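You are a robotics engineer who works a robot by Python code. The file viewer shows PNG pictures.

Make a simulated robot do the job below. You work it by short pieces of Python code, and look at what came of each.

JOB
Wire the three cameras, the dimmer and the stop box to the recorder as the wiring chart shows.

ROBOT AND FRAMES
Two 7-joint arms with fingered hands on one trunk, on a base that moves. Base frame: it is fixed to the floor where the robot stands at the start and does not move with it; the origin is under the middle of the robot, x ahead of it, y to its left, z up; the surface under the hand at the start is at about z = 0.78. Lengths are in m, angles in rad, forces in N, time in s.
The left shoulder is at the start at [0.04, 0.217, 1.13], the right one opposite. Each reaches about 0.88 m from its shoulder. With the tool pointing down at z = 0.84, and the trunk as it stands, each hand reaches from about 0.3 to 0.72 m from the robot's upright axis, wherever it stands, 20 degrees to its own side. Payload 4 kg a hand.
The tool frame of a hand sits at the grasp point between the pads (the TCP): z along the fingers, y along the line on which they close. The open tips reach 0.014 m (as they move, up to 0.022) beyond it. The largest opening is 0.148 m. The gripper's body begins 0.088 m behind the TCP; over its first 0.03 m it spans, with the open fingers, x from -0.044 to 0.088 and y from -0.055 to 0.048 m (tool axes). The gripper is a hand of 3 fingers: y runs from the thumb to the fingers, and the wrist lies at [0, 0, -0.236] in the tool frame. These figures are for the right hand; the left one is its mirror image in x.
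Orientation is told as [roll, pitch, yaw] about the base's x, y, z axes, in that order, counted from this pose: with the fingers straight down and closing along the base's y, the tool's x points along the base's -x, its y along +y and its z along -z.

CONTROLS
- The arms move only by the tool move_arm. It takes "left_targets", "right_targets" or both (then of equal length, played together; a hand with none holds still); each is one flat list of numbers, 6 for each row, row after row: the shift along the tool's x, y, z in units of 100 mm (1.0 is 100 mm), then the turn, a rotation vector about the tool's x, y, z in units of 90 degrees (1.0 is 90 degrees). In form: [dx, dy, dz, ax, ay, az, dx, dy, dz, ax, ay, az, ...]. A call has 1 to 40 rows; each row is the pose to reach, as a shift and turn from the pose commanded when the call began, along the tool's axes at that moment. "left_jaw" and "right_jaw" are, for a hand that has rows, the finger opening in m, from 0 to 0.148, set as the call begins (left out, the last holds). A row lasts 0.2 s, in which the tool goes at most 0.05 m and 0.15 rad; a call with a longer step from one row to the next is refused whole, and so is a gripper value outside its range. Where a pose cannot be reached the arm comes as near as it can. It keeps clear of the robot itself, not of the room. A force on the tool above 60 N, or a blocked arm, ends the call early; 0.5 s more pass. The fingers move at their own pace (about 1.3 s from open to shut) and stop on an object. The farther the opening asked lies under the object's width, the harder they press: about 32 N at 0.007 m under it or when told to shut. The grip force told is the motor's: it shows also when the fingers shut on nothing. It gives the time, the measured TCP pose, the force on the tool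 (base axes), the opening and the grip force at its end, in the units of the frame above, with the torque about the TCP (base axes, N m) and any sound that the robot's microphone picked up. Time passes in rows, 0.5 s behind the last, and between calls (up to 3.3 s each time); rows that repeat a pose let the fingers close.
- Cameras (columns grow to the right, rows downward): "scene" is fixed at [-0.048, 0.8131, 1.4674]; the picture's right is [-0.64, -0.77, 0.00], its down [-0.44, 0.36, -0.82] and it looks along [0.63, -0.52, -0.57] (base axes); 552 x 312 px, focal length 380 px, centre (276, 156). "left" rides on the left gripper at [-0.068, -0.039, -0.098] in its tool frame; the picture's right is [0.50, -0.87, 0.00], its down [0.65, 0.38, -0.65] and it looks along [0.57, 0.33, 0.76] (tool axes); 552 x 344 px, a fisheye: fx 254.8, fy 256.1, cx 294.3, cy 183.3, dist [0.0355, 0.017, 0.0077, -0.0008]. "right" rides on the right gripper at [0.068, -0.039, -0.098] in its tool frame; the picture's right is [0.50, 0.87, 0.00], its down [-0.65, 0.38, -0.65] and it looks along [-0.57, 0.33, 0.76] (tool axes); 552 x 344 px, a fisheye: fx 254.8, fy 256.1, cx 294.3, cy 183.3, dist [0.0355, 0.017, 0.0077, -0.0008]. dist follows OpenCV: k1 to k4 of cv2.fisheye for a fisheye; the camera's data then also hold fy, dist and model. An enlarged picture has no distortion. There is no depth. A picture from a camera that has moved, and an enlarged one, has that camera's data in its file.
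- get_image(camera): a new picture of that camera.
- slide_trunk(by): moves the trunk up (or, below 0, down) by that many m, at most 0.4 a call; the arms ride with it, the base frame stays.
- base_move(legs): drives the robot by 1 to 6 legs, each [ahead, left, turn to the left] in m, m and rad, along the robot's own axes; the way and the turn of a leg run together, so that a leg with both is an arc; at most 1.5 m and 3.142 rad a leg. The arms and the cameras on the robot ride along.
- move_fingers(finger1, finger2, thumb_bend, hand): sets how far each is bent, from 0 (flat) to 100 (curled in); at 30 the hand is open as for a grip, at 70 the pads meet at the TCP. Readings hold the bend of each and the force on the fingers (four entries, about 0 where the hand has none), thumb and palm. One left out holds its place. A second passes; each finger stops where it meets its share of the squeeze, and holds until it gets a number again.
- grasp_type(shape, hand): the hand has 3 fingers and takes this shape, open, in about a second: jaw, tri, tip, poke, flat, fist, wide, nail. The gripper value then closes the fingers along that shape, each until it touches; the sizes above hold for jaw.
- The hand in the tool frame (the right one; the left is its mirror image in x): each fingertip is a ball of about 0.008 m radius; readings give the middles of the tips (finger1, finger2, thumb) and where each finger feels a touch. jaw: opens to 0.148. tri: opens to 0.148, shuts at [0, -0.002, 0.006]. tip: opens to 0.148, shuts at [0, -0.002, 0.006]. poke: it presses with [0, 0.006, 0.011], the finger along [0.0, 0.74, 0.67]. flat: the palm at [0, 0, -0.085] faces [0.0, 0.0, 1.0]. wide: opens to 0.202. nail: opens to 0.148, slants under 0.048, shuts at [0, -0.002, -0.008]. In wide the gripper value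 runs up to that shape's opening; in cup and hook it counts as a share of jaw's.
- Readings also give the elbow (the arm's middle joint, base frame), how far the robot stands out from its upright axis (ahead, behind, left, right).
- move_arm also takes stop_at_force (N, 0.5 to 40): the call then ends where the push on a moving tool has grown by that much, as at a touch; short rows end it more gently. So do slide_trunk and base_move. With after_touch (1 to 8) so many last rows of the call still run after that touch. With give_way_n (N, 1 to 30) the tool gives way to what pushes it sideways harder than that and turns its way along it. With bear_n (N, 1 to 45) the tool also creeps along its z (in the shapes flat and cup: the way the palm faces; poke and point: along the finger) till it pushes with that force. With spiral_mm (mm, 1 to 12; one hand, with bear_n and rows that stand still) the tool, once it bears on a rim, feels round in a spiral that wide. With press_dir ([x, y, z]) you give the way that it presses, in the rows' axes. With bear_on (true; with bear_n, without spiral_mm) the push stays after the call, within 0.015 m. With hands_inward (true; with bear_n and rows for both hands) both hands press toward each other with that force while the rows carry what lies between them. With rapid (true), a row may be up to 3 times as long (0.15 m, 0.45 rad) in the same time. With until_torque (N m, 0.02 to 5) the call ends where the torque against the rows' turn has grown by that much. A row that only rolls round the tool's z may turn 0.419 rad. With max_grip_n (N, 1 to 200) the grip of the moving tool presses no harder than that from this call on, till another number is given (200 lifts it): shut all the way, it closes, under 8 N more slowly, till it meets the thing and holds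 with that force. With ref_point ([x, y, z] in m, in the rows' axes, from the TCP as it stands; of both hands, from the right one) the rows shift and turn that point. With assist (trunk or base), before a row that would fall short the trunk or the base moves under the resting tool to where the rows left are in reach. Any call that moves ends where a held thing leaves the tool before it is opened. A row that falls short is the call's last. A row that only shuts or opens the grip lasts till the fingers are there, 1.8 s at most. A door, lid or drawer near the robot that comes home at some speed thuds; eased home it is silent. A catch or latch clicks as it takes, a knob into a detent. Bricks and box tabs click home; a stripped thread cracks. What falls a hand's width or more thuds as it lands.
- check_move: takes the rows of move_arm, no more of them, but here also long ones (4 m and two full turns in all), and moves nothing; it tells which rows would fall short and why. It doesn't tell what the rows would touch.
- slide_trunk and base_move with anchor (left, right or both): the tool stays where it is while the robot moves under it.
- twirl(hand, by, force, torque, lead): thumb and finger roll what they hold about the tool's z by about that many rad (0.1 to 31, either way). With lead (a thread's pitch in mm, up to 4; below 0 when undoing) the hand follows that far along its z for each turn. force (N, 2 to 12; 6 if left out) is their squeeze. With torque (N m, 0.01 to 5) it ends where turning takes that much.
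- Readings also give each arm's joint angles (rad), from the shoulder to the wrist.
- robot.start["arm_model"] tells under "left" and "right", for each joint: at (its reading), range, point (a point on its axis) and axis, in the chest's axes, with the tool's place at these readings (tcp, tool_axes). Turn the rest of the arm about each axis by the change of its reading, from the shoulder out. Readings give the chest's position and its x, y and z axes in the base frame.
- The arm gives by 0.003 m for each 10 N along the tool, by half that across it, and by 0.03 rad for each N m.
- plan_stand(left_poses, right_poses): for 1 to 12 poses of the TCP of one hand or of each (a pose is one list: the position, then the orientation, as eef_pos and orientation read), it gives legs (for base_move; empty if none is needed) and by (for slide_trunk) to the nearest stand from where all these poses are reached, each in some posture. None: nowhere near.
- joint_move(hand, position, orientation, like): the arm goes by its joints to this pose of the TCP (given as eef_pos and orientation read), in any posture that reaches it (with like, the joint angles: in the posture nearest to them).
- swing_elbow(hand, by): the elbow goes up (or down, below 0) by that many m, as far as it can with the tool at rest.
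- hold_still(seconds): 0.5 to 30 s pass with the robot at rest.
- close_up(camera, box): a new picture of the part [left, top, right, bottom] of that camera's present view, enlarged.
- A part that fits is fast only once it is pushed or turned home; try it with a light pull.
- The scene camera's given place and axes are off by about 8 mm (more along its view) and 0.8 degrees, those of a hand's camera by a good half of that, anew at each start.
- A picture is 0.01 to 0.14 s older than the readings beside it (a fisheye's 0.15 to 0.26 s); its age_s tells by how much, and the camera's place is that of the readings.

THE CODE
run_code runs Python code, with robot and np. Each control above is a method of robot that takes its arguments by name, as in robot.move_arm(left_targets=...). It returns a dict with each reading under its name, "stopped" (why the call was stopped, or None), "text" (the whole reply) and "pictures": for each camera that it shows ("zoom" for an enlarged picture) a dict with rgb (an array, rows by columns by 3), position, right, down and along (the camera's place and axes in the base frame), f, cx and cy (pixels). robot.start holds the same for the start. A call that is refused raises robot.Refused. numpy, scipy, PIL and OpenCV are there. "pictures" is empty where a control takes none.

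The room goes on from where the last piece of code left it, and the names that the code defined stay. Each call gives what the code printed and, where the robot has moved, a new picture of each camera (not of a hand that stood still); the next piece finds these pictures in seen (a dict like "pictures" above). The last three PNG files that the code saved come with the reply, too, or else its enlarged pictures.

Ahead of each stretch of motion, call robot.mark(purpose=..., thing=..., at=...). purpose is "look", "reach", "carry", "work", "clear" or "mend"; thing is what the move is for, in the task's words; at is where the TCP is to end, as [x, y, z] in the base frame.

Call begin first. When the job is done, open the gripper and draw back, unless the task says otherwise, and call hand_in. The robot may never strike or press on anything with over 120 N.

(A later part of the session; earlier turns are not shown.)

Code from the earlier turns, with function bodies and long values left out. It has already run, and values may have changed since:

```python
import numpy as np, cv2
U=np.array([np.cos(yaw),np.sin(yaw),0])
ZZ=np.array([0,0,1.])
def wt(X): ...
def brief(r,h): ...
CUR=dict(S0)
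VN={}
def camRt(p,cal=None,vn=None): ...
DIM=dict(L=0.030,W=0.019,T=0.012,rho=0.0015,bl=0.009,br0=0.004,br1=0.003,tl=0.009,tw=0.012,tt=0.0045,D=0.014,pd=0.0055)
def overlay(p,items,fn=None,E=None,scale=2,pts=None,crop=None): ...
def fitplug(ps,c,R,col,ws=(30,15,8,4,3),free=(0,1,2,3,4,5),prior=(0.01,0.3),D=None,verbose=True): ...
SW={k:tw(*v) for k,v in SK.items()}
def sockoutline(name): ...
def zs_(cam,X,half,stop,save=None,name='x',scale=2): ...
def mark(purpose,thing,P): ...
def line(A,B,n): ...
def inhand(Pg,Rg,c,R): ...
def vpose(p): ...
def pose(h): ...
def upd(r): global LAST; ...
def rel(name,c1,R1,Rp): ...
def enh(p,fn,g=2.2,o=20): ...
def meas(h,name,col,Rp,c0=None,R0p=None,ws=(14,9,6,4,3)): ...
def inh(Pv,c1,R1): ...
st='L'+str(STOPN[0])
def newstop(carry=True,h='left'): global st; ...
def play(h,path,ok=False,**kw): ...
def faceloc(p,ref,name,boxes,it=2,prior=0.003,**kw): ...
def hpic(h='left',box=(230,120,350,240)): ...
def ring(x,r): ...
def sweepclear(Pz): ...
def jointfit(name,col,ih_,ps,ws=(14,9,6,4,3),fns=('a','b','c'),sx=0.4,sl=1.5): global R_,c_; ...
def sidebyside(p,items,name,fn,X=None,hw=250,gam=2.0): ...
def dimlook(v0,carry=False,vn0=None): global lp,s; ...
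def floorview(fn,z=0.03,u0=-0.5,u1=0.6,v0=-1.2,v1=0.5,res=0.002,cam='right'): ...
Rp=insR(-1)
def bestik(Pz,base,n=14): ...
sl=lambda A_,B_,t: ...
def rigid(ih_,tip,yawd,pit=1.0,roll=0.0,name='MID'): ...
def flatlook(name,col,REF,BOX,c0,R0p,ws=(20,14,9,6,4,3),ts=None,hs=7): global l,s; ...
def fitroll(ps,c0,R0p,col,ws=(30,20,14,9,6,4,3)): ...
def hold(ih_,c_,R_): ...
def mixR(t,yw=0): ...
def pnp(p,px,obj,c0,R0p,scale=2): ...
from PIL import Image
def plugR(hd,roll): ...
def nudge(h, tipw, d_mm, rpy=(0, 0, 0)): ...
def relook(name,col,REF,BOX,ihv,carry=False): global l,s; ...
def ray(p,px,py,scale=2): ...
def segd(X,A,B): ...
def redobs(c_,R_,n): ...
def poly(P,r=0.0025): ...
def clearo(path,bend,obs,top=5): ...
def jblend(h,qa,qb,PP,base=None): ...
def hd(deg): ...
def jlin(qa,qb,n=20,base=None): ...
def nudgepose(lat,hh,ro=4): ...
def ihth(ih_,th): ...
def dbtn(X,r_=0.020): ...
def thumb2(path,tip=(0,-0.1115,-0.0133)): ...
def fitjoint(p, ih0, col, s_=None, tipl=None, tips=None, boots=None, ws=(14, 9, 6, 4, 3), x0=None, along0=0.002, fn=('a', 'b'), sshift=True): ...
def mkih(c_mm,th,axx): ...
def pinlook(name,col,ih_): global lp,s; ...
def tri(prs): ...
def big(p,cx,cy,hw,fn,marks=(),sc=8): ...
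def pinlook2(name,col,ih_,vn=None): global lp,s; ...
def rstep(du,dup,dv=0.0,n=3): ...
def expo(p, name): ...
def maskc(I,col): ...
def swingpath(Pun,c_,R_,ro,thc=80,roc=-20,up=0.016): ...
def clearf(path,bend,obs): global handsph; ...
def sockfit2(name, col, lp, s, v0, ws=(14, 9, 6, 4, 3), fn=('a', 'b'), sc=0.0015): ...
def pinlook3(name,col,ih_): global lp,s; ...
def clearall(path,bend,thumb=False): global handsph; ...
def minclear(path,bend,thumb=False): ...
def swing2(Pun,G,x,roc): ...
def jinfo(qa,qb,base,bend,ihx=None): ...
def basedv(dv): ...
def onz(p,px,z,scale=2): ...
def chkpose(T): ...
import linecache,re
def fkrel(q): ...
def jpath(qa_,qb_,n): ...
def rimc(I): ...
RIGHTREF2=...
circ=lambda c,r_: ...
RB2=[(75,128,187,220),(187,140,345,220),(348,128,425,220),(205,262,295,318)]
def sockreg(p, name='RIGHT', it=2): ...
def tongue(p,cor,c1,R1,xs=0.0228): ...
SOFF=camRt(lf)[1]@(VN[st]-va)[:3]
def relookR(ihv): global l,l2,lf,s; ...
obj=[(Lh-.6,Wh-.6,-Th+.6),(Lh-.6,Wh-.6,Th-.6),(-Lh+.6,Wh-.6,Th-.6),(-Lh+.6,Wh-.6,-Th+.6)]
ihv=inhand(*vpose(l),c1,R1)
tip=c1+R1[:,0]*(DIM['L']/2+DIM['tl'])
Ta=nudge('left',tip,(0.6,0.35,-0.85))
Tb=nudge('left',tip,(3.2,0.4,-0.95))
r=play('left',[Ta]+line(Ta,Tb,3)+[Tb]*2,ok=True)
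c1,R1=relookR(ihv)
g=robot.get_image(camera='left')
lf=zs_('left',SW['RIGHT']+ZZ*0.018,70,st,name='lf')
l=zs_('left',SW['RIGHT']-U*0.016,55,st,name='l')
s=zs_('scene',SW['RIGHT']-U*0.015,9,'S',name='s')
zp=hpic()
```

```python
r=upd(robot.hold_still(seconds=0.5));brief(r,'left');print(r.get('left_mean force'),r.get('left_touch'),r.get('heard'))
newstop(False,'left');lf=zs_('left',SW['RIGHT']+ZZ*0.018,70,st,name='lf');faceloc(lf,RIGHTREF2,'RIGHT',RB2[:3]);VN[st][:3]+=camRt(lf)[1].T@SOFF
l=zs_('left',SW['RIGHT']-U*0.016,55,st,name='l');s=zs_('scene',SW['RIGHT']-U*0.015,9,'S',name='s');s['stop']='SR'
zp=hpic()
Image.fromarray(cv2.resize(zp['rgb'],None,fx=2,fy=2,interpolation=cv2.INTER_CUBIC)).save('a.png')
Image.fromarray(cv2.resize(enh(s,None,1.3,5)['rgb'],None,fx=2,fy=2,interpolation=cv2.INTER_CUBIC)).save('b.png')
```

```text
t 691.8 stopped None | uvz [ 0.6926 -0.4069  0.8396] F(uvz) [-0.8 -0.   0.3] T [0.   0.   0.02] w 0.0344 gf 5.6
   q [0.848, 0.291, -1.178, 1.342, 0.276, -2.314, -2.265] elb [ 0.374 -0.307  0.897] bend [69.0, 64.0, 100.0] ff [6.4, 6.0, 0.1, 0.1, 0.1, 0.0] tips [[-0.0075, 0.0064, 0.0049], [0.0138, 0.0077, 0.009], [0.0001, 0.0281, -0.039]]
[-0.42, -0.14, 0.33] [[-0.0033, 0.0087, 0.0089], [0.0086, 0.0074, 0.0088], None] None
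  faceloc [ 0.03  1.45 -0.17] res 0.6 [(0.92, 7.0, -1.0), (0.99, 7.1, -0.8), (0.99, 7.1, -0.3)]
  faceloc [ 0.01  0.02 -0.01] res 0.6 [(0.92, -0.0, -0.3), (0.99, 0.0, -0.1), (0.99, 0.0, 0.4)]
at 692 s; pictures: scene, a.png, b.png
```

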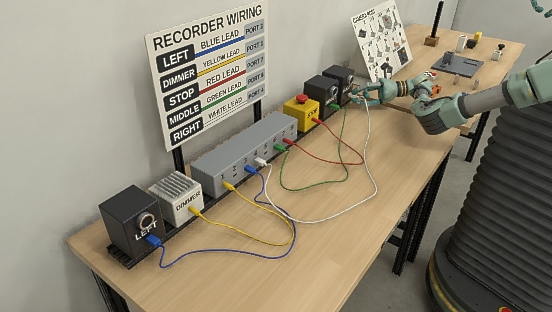

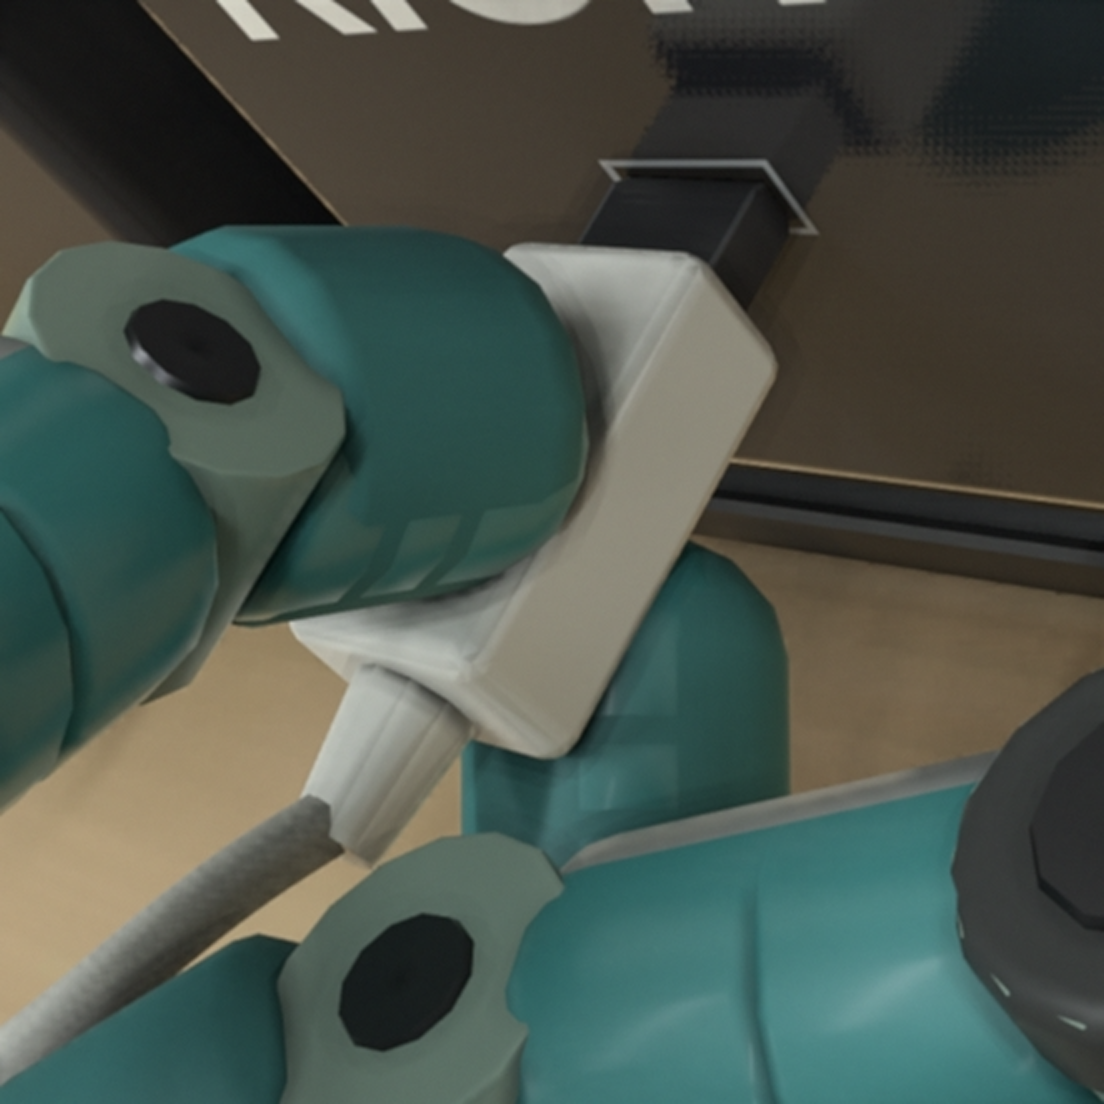

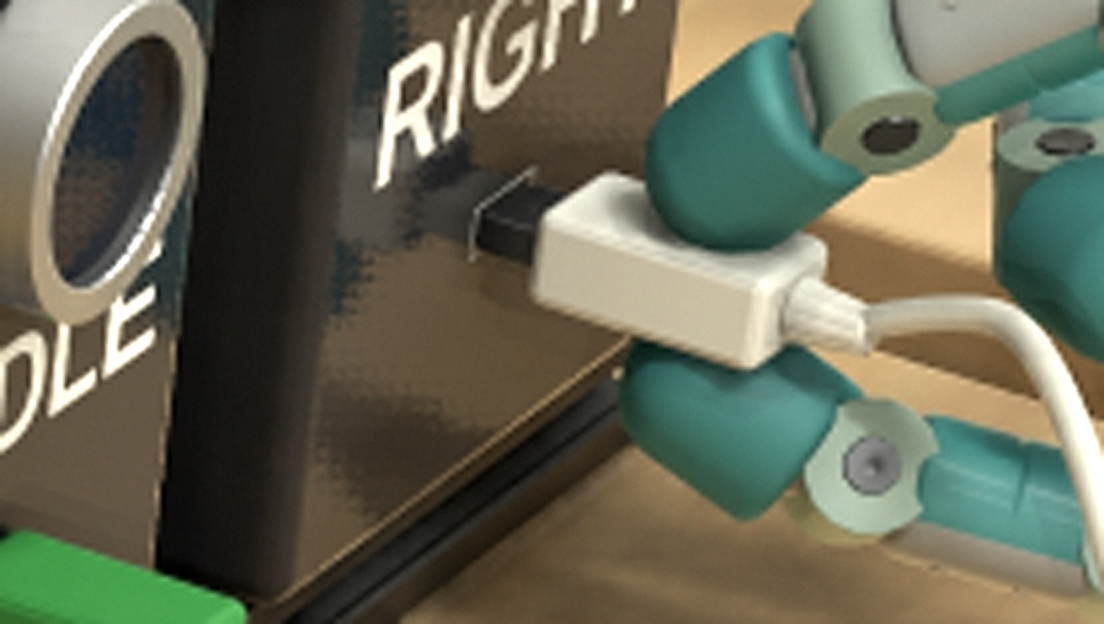

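```python
Pv=vpose(l)
px=[(698,262),(773,366),(556,754),(477,677)]
c5,R5=pnp(zp,px,obj,Pv[0]+Pv[1]@(ihv[0]+np.array([0.002,0.002,0])),Pv[1]@ihv[1])
c5,R5,Es=fitplug([zp],c5,R5,'w',ws=(8,5,3));print('hand only');rel('RIGHT',c5,R5,Rp);ih5=inh(Pv,c5,R5)
c6,R6,Es=fitplug([s],c5,R5,'w',ws=(10,6,4,3),prior=(0.001,0.05));print('scene only');rel('RIGHT',c6,R6,Rp)
overlay(enh(s,None,1.3,5),[(c6,R6,'w')],'c',Es[0],pts=[sockoutline('RIGHT')])
c1,R1=meas('left','RIGHT','w',Rp,c5,R5,ws=(6,4,3))
print([ (k,v.get('age_s')) for k,v in CUR.items()],zp.get('age_s'),s.get('age_s'))
```

```text
pnp res 1.7
  fit n [163] med px 0.55 sd(mm,deg) [0.06 0.12 0.15 0.71 0.29 0.26]
hand only
tip - socket (u,v,z) mm [ 2.11  1.07 -0.47]  roll/pitch/yaw deg [ 4.8 -1.8  0.1]
  in hand mm [ 2.5  8.  13.8] axis [-0.145 -0.618  0.773] thick [0.983 0.001 0.185]
  touch [array([-3.4,  1.7, -6.6]), array([-4.4,  4.2,  5.1]), None] tips [array([ -4.4,   5.5, -11.5]), array([-5.2,  4.4, 10.2]), array([-52.9,  15.9, -12.1])]
  fit n [88] med px 0.37 sd(mm,deg) [0.54 1.23 0.54 0.64 0.3  0.52]
scene only
tip - socket (u,v,z) mm [ 1.83 -1.4  -0.67]  roll/pitch/yaw deg [ 4.  -1.1 -0.8]
   slide -1.30 mm, scene med 0.55 px
   slide 0.19 mm, scene med 0.66 px
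  fit n [164, 90] med px 0.34 sd(mm,deg) [0.02 0.03 0.03 0.29 0.11 0.11]
tip - socket (u,v,z) mm [ 1.5   0.34 -0.1 ]  roll/pitch/yaw deg [ 2.5 -1.   0.6]
  vis [ 0.6921 -0.408   0.8373] read [ 0.6926 -0.4069  0.8396]
  in hand mm [ 2.4  7.9 13.6] axis [-0.131 -0.612  0.78 ] thick [ 0.989 -0.022  0.149]
  touch in plug [array([-3.4,  1.8, -6.4]), array([-4.2,  3.8,  5.4]), None]
[('scene', 0.044), ('right', 0.19), ('left', 0.24)] 0.24 0.044
at 692 s; pictures: c.png, a.png, b.png
```

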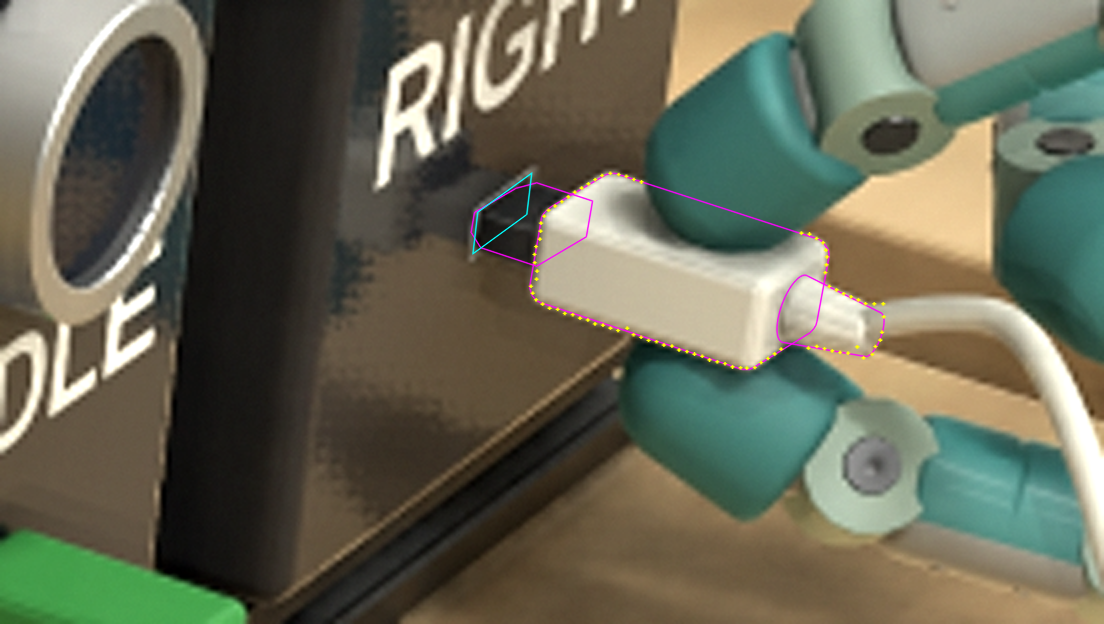

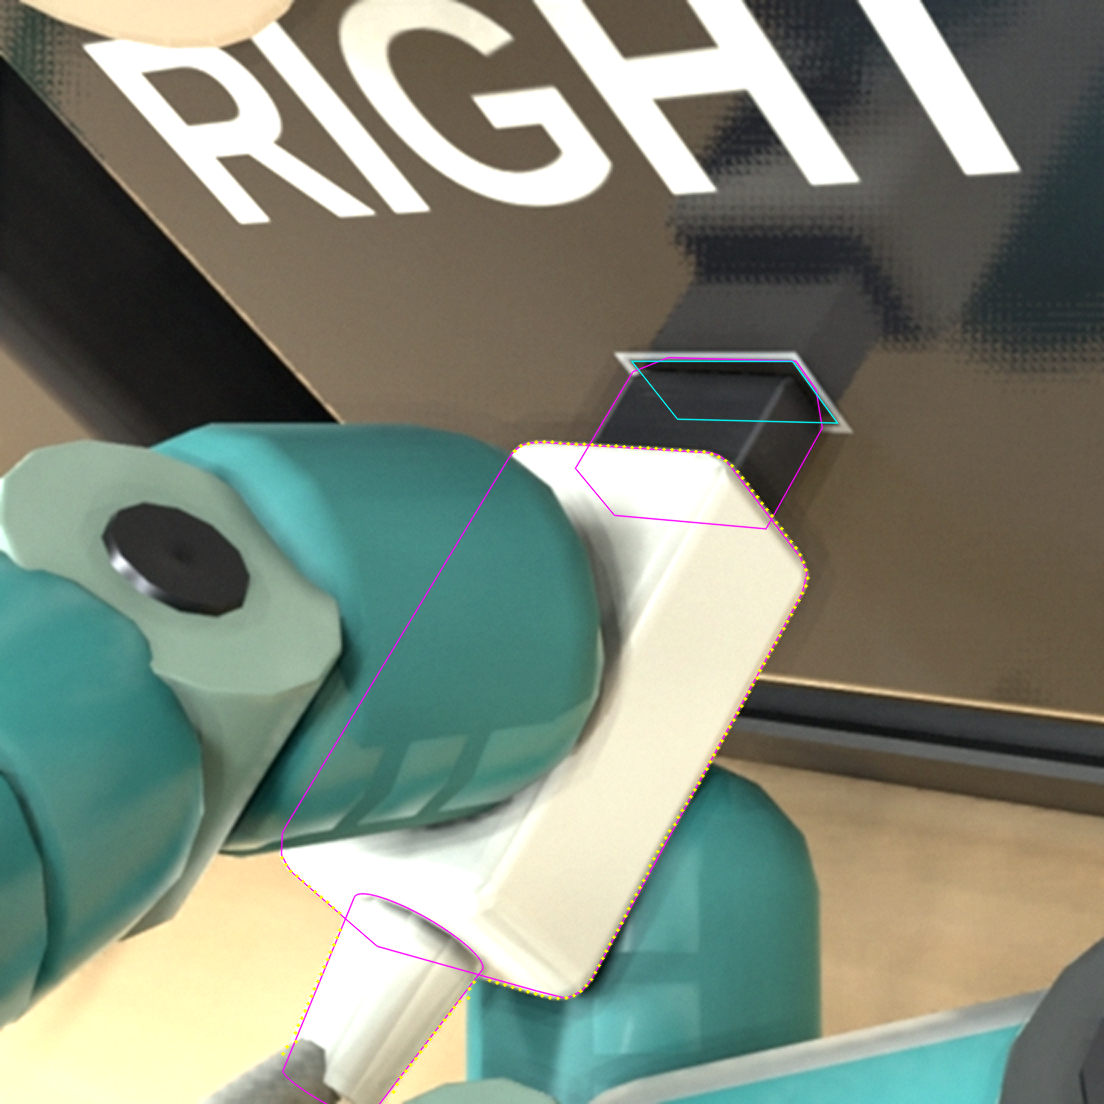

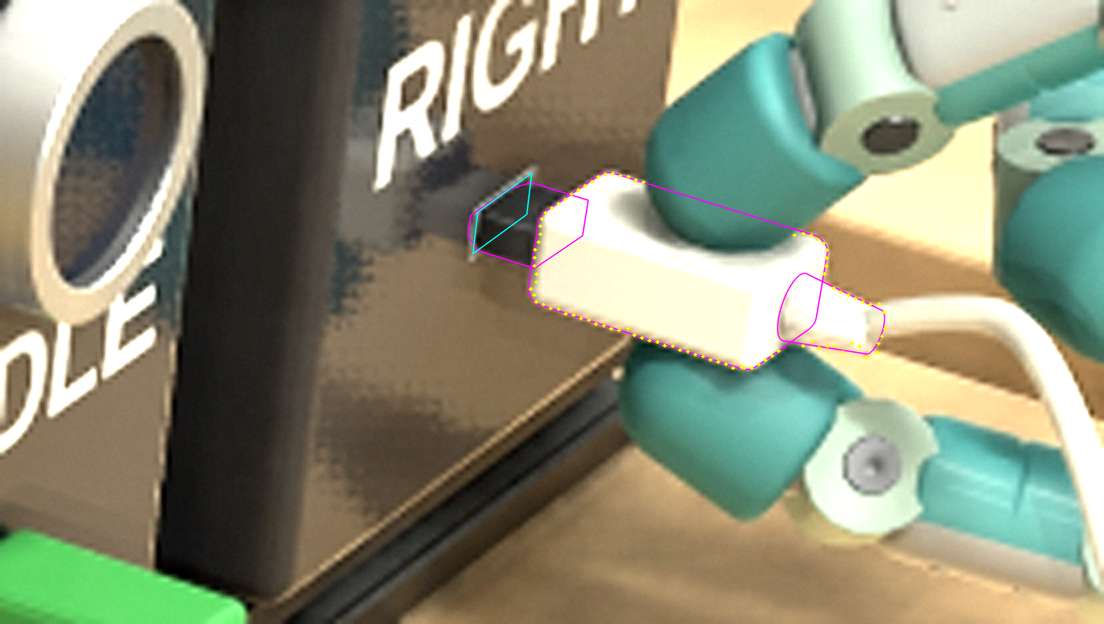

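```python
ihv=inhand(*vpose(l),c1,R1)
tip=c1+R1[:,0]*(DIM['L']/2+DIM['tl'])
print(wt(pose('left')[0]))
Ta=nudge('left',tip,(1.2,-0.15,0.1),(-1.6,1.0,0));Tb=nudge('left',tip,(5.0,-0.5,0.3),(-2.6,1.6,0))
mark('work','white plug',Tb[0])
r=play('left',[Ta]+line(Ta,Tb,3),ok=True)
print(r.get('heard'),r.get('left_touch'))
c1,R1=relookR(ihv)
```

```text
[ 0.6933 -0.4058  0.838 ]
t 693.0 stopped None | uvz [ 0.6954 -0.4083  0.8396] F(uvz) [-5.3 -1.  -0.4] T [0.   0.02 0.08] w 0.0341 gf 7.6
   q [0.857, 0.291, -1.15, 1.351, 0.307, -2.302, -2.274] elb [ 0.379 -0.308  0.898] bend [69.0, 64.0, 100.0] ff [7.5, 7.0, 0.0, 0.0, 0.0, 0.0] tips [[-0.0067, 0.0077, 0.0045], [0.0138, 0.0083, 0.0085], [0.0001, 0.0281, -0.039]]
   > left joints allow a turn about the tool's z of: [1.396, -4.538]
   err mm(uvz) [-2.4 -1.1 -1.8] deg [-0.22 -0.16 -0.27] rows 4
None [[-0.003, 0.0089, 0.0093], [0.0093, 0.0094, 0.0081], None]
  faceloc [-0.22  1.19 -0.65] res 0.4 [(0.84, 7.9, -4.1), (0.98, 7.6, -4.6), (0.99, 7.1, -4.3)]
  faceloc [ 0.02  0.03 -0.02] res 0.4 [(0.84, -0.0, 0.3), (0.98, 0.1, -0.3), (0.99, 0.0, -0.1)]
  fit n [157] med px 0.26 sd(mm,deg) [0.06 0.13 0.13 0.53 0.16 0.15]
   slide -0.86 mm, scene med 0.78 px
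   slide 0.05 mm, scene med 0.93 px
  fit n [158, 92] med px 0.35 sd(mm,deg) [0.02 0.04 0.03 0.36 0.15 0.12]
tip - socket (u,v,z) mm [ 3.15  0.45 -0.29]  roll/pitch/yaw deg [0.4 0.3 1.8]
  vis [ 0.6949 -0.4081  0.8384] read [ 0.6954 -0.4083  0.8396]
  in hand mm [ 2.5  8.4 12.7] axis [-0.134 -0.598  0.79 ] thick [ 0.987 -0.014  0.157]
  touch in plug [array([-2.3,  1.2, -5.9]), array([-5.1,  2.5,  6. ]), None]
at 693 s; pictures: scene, left, a.png, b.png, c.png
```

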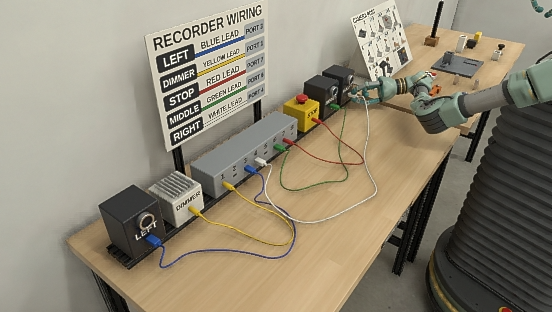

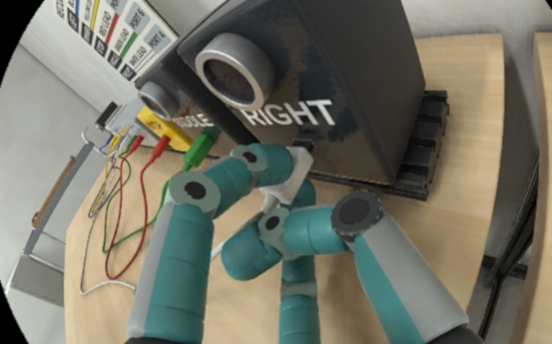

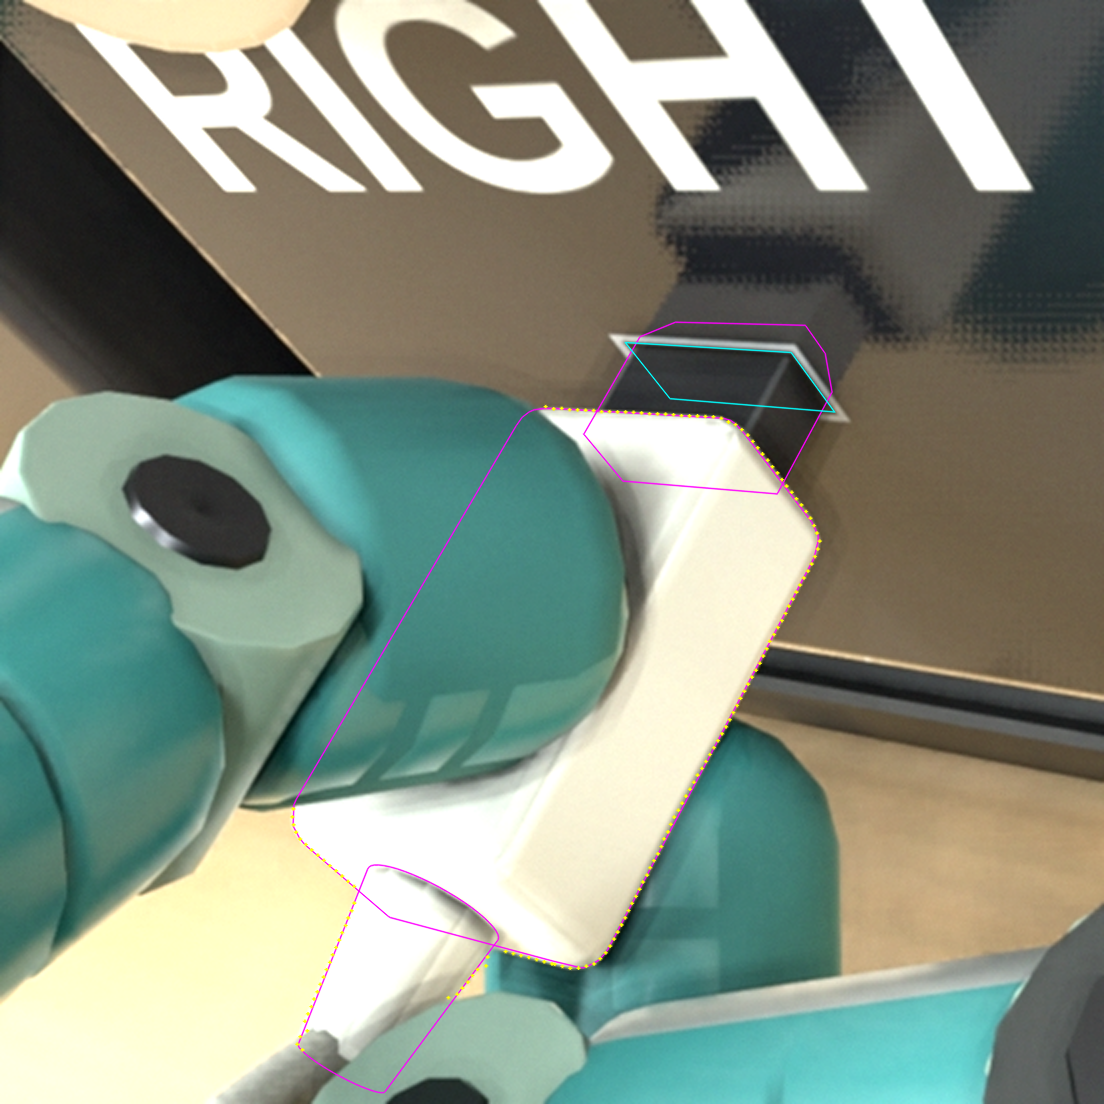

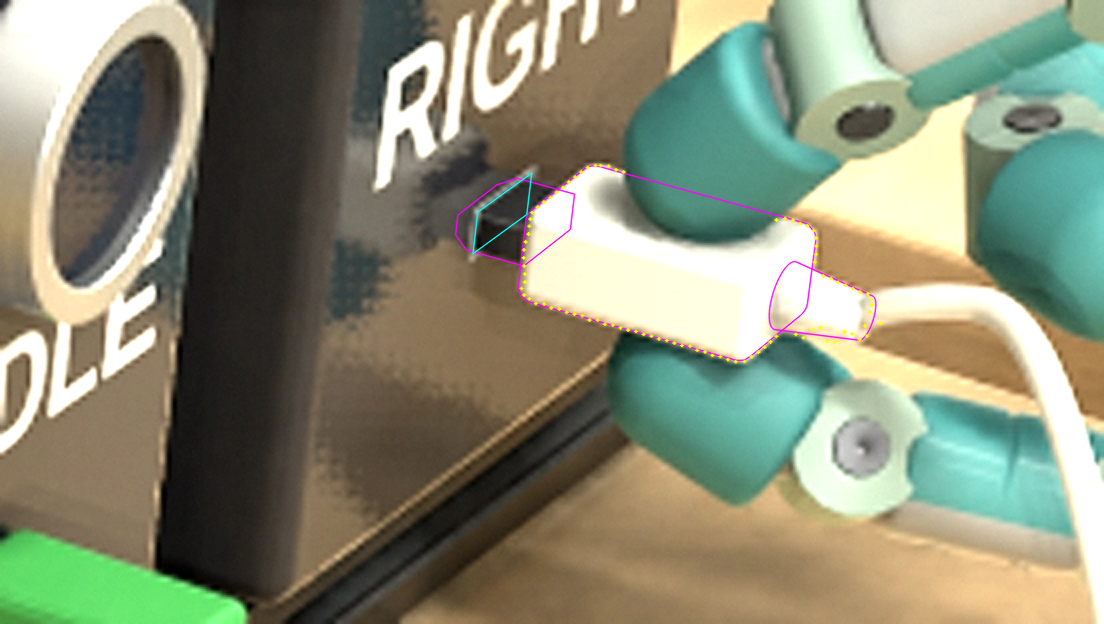

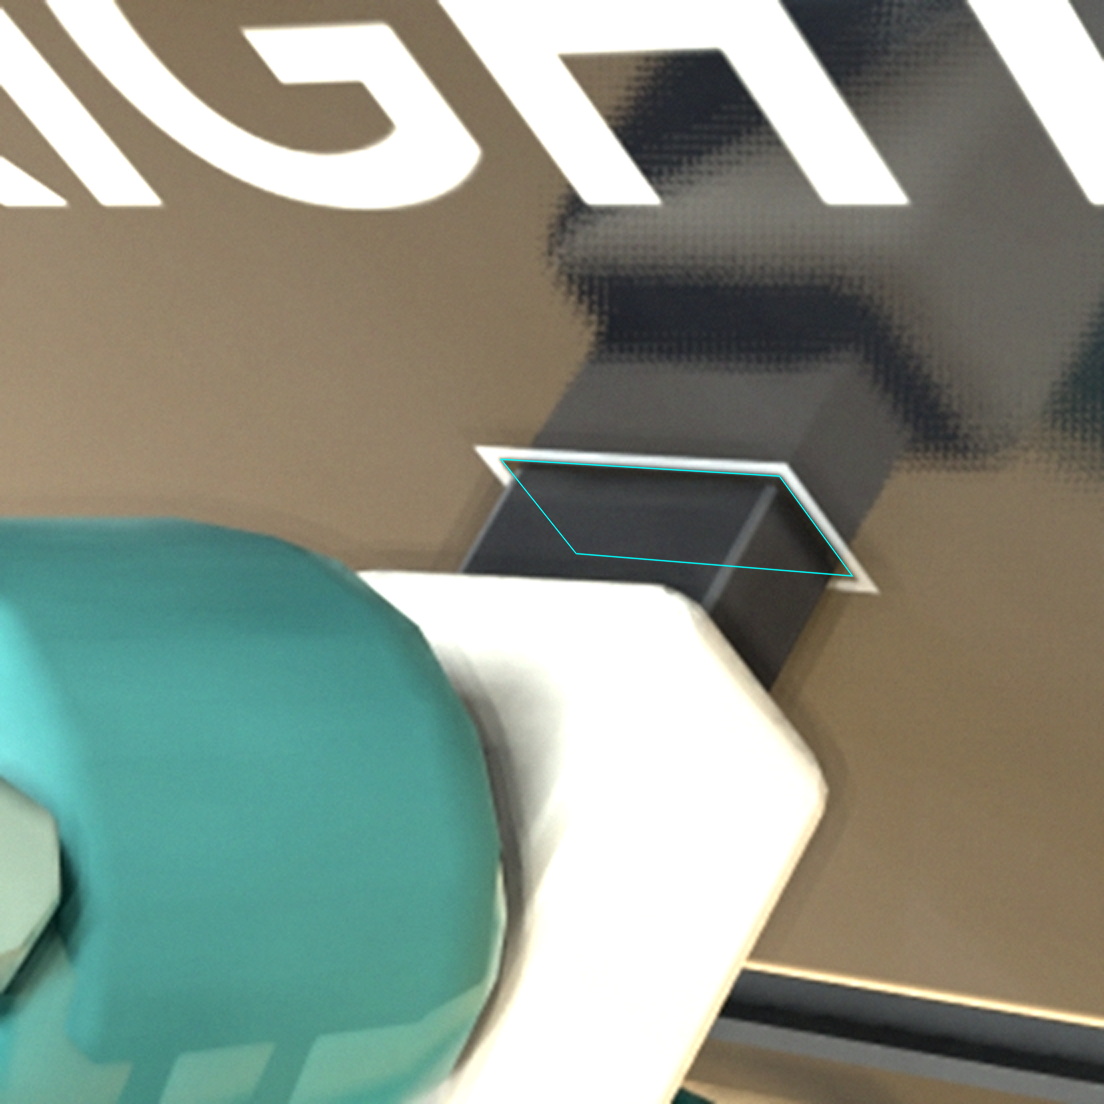

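```python
ihv=inhand(*vpose(l),c1,R1)
tip=c1+R1[:,0]*(DIM['L']/2+DIM['tl'])
Tb=nudge('left',tip,(4.5,0.3,0.0))
mark('work','white plug',Tb[0])
r=play('left',line(pose('left'),Tb,3),ok=True)
print(r.get('heard'),r.get('left_touch'))
c1,R1=relookR(ihv)
```

```text
t 694.1 stopped None | uvz [ 0.7025 -0.4077  0.8398] F(uvz) [-2.2 -0.4  1.5] T [0.02 0.01 0.06] w 0.0345 gf 5.6
   q [0.871, 0.29, -1.161, 1.325, 0.304, -2.276, -2.278] elb [ 0.38  -0.311  0.902] bend [70.0, 65.0, 100.0] ff [6.1, 5.2, 0.0, 0.0, 0.0, 0.0] tips [[-0.0066, 0.0061, 0.0044], [0.0128, 0.0091, 0.0086], [0.0001, 0.0281, -0.039]]
   > left joints allow a turn about the tool's z of: [1.396, -4.538]
   err mm(uvz) [2.6 0.3 0.2] deg [ 0.17 -0.22 -0.05] rows 3
None [[-0.0026, 0.0081, 0.0125], [0.0104, 0.0085, 0.0099], None]
  faceloc [-1.33  0.89 -0.75] res 2.4 [(0.71, 18.0, -12.5), (0.9, 15.7, -11.2), (0.98, 12.0, -9.3)]
  faceloc [-0.71 -0.9   0.83] res 1.2 [(0.81, 2.9, -0.4), (0.94, 1.1, 0.1), (0.99, -0.3, 1.2)]
  fit n [69] med px 1.21 sd(mm,deg) [0.16 0.84 0.77 2.83 1.74 1.81]
   slide -1.73 mm, scene med 1.37 px
   slide 0.38 mm, scene med 1.39 px
   slide 0.79 mm, scene med 0.88 px
  fit n [65, 44] med px 0.94 sd(mm,deg) [0.08 0.12 0.06 1.58 0.22 0.38]
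tip - socket (u,v,z) mm [11.33  0.73 -0.78]  roll/pitch/yaw deg [1.  0.8 3.1]
  vis [ 0.7018 -0.4078  0.8383] read [ 0.7025 -0.4077  0.8398]
  in hand mm [ 2.5  7.2 13.3] axis [-0.125 -0.579  0.806] thick [0.988 0.    0.154]
  touch in plug [array([-0.6, -0.7, -5.2]), array([-4.5,  1.6,  7.2]), None]
at 694 s; pictures: scene, left, a.png, b.png, c.png
```

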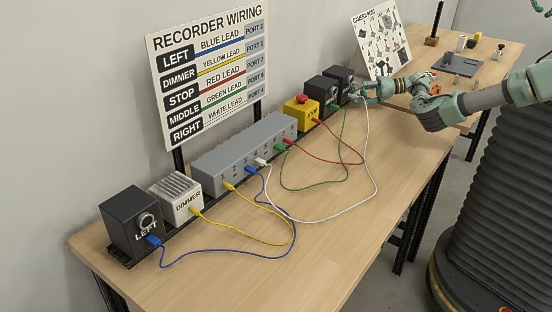

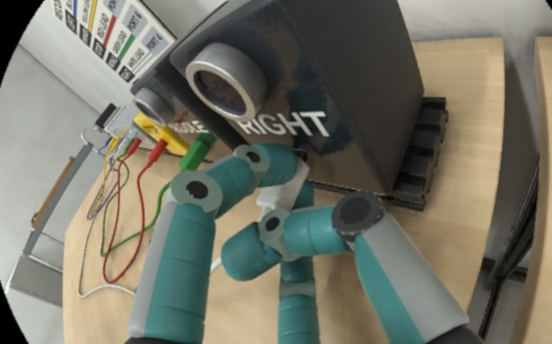

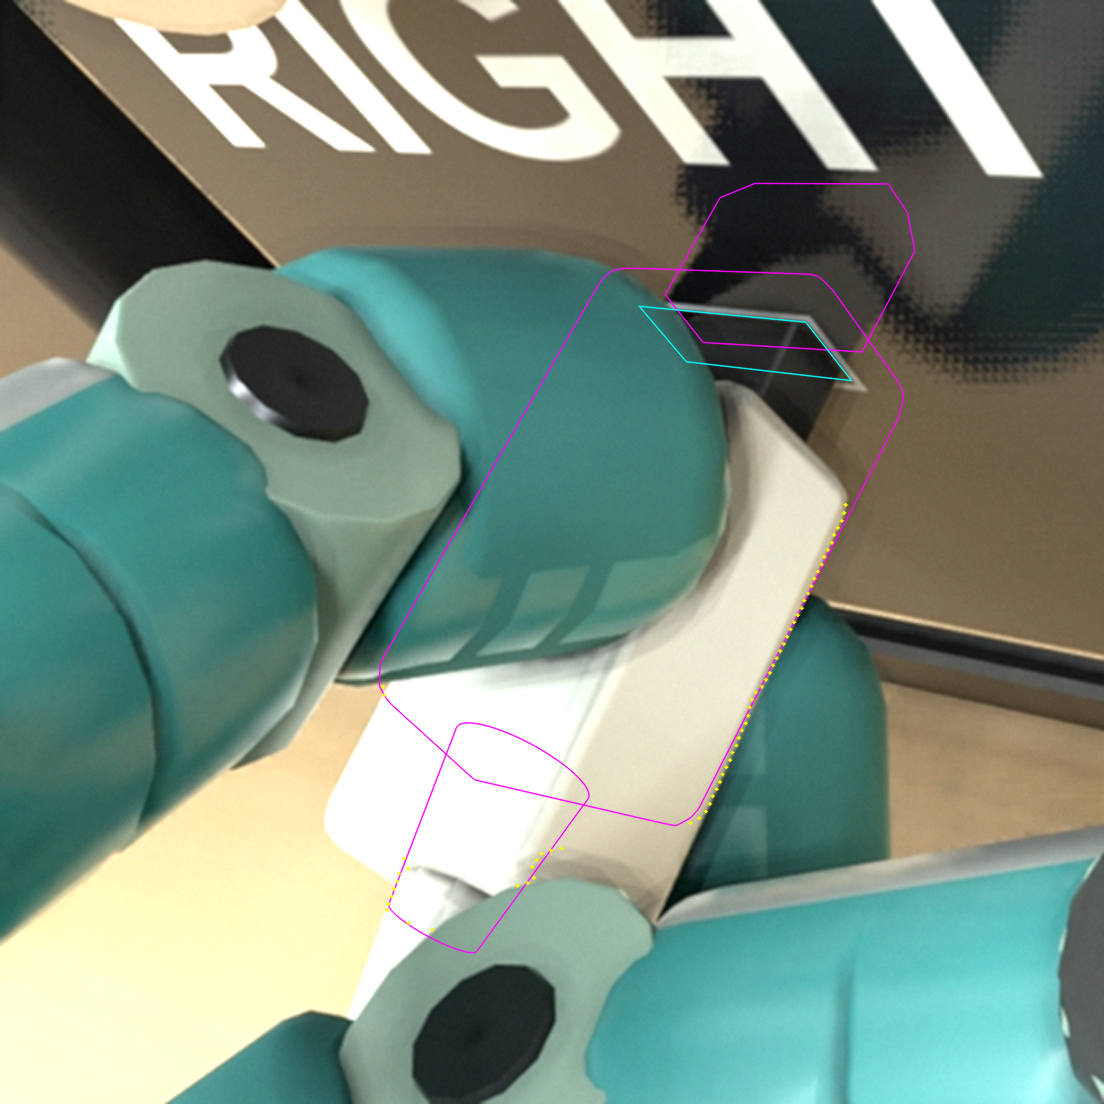

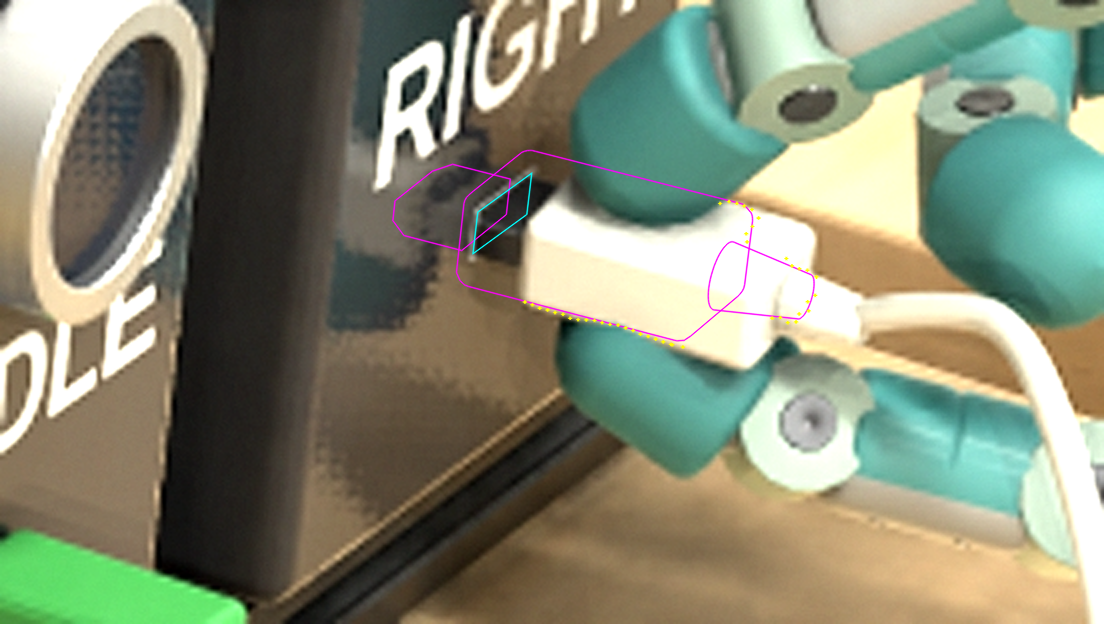

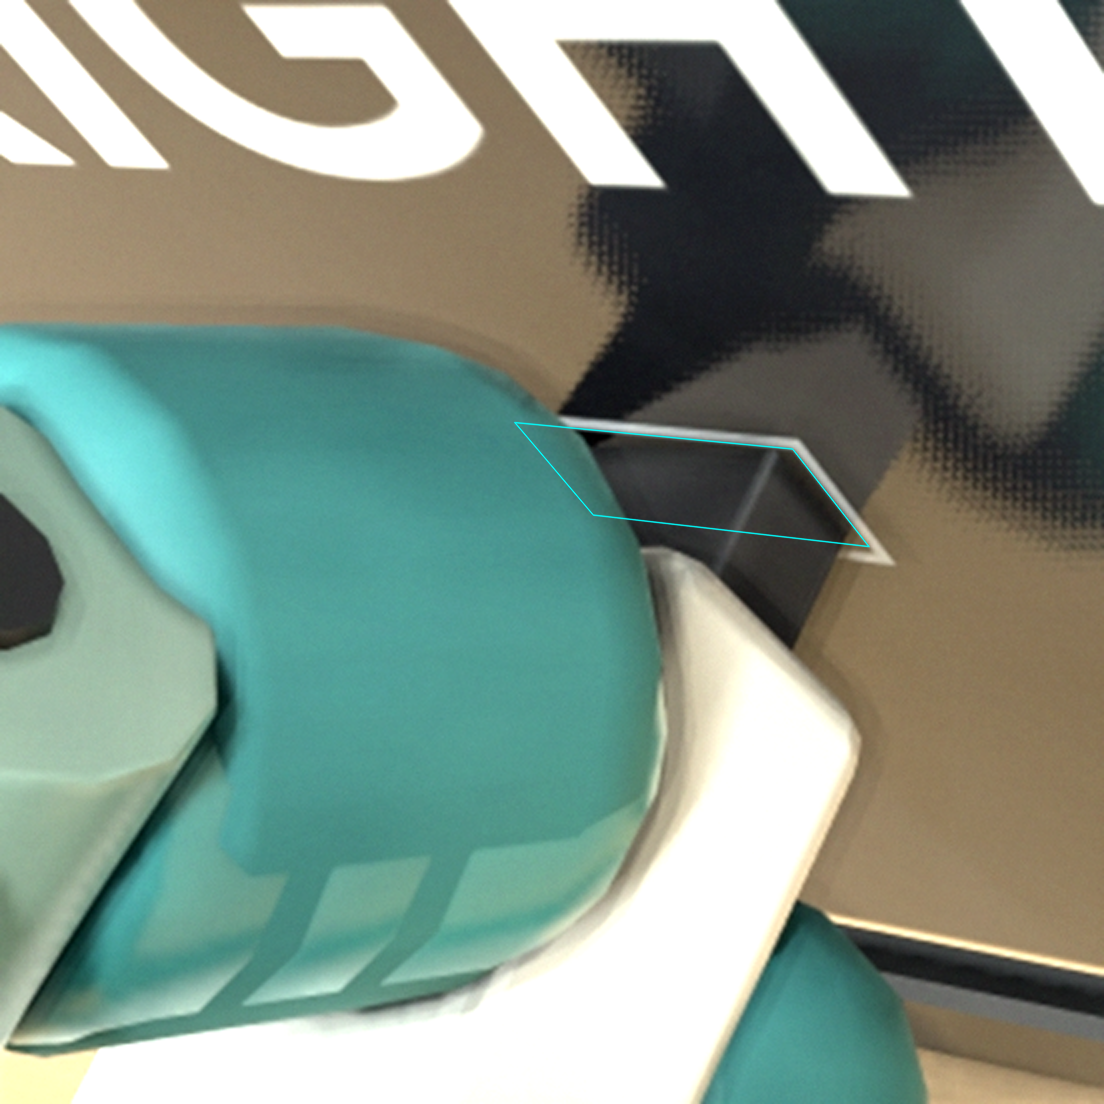

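```python
ks=[k for k in linecache.cache if re.match(r'code\d+$',k)];ks.sort(key=lambda k:int(k[4:]))
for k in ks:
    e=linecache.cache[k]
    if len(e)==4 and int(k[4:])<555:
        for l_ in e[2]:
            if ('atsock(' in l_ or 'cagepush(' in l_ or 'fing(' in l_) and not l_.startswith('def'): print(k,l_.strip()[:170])
```

```text
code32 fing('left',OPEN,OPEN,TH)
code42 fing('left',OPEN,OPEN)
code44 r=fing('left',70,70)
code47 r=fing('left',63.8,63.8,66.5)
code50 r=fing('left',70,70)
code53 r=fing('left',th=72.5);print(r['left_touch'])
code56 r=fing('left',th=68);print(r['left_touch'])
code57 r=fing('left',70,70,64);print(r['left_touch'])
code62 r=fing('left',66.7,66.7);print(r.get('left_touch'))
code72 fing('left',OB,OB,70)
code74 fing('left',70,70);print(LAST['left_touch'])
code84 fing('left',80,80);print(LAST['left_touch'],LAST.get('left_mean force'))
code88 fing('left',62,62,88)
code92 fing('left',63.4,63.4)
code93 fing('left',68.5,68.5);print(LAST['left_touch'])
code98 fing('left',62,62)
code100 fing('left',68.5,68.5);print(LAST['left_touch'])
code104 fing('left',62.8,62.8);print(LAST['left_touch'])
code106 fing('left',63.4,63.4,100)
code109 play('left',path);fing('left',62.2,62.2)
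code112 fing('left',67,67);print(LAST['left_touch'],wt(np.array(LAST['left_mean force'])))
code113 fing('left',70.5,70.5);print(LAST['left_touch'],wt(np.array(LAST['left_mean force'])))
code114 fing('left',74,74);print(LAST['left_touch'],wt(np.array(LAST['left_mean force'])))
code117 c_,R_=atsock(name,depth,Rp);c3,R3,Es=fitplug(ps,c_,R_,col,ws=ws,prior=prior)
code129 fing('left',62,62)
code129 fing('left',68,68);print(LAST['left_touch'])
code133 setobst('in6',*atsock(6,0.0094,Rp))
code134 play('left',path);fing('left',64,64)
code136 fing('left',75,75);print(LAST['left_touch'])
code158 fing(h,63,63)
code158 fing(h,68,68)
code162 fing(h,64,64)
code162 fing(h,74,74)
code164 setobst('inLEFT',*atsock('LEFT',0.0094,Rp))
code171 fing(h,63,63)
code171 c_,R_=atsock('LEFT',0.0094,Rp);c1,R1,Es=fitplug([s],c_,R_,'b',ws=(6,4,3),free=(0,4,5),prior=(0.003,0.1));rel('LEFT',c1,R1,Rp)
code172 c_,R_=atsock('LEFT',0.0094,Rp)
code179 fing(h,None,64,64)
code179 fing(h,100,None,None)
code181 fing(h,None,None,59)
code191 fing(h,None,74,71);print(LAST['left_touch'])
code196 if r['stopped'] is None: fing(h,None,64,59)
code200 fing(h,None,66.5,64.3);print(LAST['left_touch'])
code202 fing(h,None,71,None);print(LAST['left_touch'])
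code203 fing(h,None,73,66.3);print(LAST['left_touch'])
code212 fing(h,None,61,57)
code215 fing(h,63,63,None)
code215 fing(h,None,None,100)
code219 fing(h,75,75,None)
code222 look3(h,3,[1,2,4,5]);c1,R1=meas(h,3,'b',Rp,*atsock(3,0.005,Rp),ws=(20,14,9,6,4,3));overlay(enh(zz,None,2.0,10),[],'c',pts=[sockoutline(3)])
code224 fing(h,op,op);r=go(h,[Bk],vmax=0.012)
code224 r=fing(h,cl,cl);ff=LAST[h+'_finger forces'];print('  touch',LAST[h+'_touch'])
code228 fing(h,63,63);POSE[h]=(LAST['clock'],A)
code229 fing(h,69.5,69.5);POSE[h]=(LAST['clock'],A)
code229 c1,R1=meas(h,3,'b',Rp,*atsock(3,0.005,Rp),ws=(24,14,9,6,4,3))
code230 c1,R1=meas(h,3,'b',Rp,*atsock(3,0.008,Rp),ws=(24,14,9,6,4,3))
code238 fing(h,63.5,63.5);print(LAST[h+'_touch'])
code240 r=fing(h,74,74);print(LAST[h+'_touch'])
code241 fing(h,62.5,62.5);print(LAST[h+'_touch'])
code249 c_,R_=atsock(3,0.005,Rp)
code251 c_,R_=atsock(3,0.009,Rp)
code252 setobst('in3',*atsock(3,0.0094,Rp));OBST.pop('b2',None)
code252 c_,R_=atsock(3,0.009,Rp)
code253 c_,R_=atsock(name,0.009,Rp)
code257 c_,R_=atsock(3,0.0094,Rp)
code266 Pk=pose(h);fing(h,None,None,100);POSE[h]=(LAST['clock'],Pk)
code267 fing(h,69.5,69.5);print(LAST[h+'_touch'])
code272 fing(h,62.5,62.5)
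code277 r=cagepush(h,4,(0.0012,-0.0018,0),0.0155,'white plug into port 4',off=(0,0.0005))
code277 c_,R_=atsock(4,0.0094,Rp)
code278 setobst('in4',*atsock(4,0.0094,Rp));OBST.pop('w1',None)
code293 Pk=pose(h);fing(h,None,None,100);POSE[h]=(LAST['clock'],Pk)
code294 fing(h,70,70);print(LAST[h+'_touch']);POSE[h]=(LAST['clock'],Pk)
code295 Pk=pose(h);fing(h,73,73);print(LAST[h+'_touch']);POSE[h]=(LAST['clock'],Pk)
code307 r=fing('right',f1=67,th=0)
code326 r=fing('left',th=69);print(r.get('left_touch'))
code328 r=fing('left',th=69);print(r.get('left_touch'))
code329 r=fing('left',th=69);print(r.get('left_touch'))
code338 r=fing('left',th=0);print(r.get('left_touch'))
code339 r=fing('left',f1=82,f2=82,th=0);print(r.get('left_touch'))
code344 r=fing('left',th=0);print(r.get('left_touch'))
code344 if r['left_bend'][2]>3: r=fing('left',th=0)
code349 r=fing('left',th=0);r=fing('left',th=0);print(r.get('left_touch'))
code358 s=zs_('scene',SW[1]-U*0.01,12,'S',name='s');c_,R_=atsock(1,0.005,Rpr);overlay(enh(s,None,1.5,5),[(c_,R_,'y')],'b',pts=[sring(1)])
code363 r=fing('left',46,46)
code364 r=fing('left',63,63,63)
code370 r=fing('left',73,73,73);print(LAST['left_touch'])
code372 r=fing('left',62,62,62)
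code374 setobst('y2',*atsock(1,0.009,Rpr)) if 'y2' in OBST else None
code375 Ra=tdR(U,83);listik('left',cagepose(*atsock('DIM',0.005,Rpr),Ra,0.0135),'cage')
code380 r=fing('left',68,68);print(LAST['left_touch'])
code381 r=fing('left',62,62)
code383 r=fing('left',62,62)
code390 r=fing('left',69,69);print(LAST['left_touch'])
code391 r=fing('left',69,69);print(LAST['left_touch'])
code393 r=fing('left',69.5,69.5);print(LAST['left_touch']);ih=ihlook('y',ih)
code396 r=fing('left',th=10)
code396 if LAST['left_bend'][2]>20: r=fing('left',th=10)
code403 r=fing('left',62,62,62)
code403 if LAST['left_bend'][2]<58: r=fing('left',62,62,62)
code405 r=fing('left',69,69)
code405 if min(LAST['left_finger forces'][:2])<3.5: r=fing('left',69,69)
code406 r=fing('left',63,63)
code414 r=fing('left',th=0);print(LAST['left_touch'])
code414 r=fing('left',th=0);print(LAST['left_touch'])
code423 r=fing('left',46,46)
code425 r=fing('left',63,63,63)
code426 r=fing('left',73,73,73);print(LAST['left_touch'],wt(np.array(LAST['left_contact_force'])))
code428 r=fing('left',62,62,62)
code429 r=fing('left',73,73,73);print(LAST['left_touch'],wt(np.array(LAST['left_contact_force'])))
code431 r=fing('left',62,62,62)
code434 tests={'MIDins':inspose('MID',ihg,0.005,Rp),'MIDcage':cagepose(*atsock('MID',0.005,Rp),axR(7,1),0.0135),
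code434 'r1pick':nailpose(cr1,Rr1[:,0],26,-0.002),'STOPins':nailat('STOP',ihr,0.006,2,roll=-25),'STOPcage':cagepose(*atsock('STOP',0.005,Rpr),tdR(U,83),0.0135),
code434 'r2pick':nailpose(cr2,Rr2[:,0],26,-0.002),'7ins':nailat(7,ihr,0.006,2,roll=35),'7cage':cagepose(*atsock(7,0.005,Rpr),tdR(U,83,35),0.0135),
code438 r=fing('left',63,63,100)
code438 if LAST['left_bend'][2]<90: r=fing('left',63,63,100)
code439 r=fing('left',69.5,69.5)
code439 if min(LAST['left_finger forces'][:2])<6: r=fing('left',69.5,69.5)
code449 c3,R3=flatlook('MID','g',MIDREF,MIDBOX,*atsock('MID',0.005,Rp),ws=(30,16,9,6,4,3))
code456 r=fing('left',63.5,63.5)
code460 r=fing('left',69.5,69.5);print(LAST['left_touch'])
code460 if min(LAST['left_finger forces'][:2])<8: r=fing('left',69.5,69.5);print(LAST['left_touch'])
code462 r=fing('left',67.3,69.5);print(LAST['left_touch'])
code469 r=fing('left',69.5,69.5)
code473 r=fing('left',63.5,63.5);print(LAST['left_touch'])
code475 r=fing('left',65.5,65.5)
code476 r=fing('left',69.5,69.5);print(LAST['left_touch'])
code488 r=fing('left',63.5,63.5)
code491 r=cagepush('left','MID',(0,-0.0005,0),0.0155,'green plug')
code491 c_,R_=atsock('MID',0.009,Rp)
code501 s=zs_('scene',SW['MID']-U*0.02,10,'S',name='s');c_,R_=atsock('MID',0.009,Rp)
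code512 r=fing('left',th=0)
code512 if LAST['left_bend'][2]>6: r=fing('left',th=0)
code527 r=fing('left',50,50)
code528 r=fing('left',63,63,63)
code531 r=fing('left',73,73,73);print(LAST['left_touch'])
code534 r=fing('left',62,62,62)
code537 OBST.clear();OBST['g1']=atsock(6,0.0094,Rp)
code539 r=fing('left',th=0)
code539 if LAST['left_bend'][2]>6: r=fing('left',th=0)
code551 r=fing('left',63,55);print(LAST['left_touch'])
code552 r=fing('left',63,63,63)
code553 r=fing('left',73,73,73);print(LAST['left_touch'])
at 694 s; pictures: none, as the robot has not moved
```

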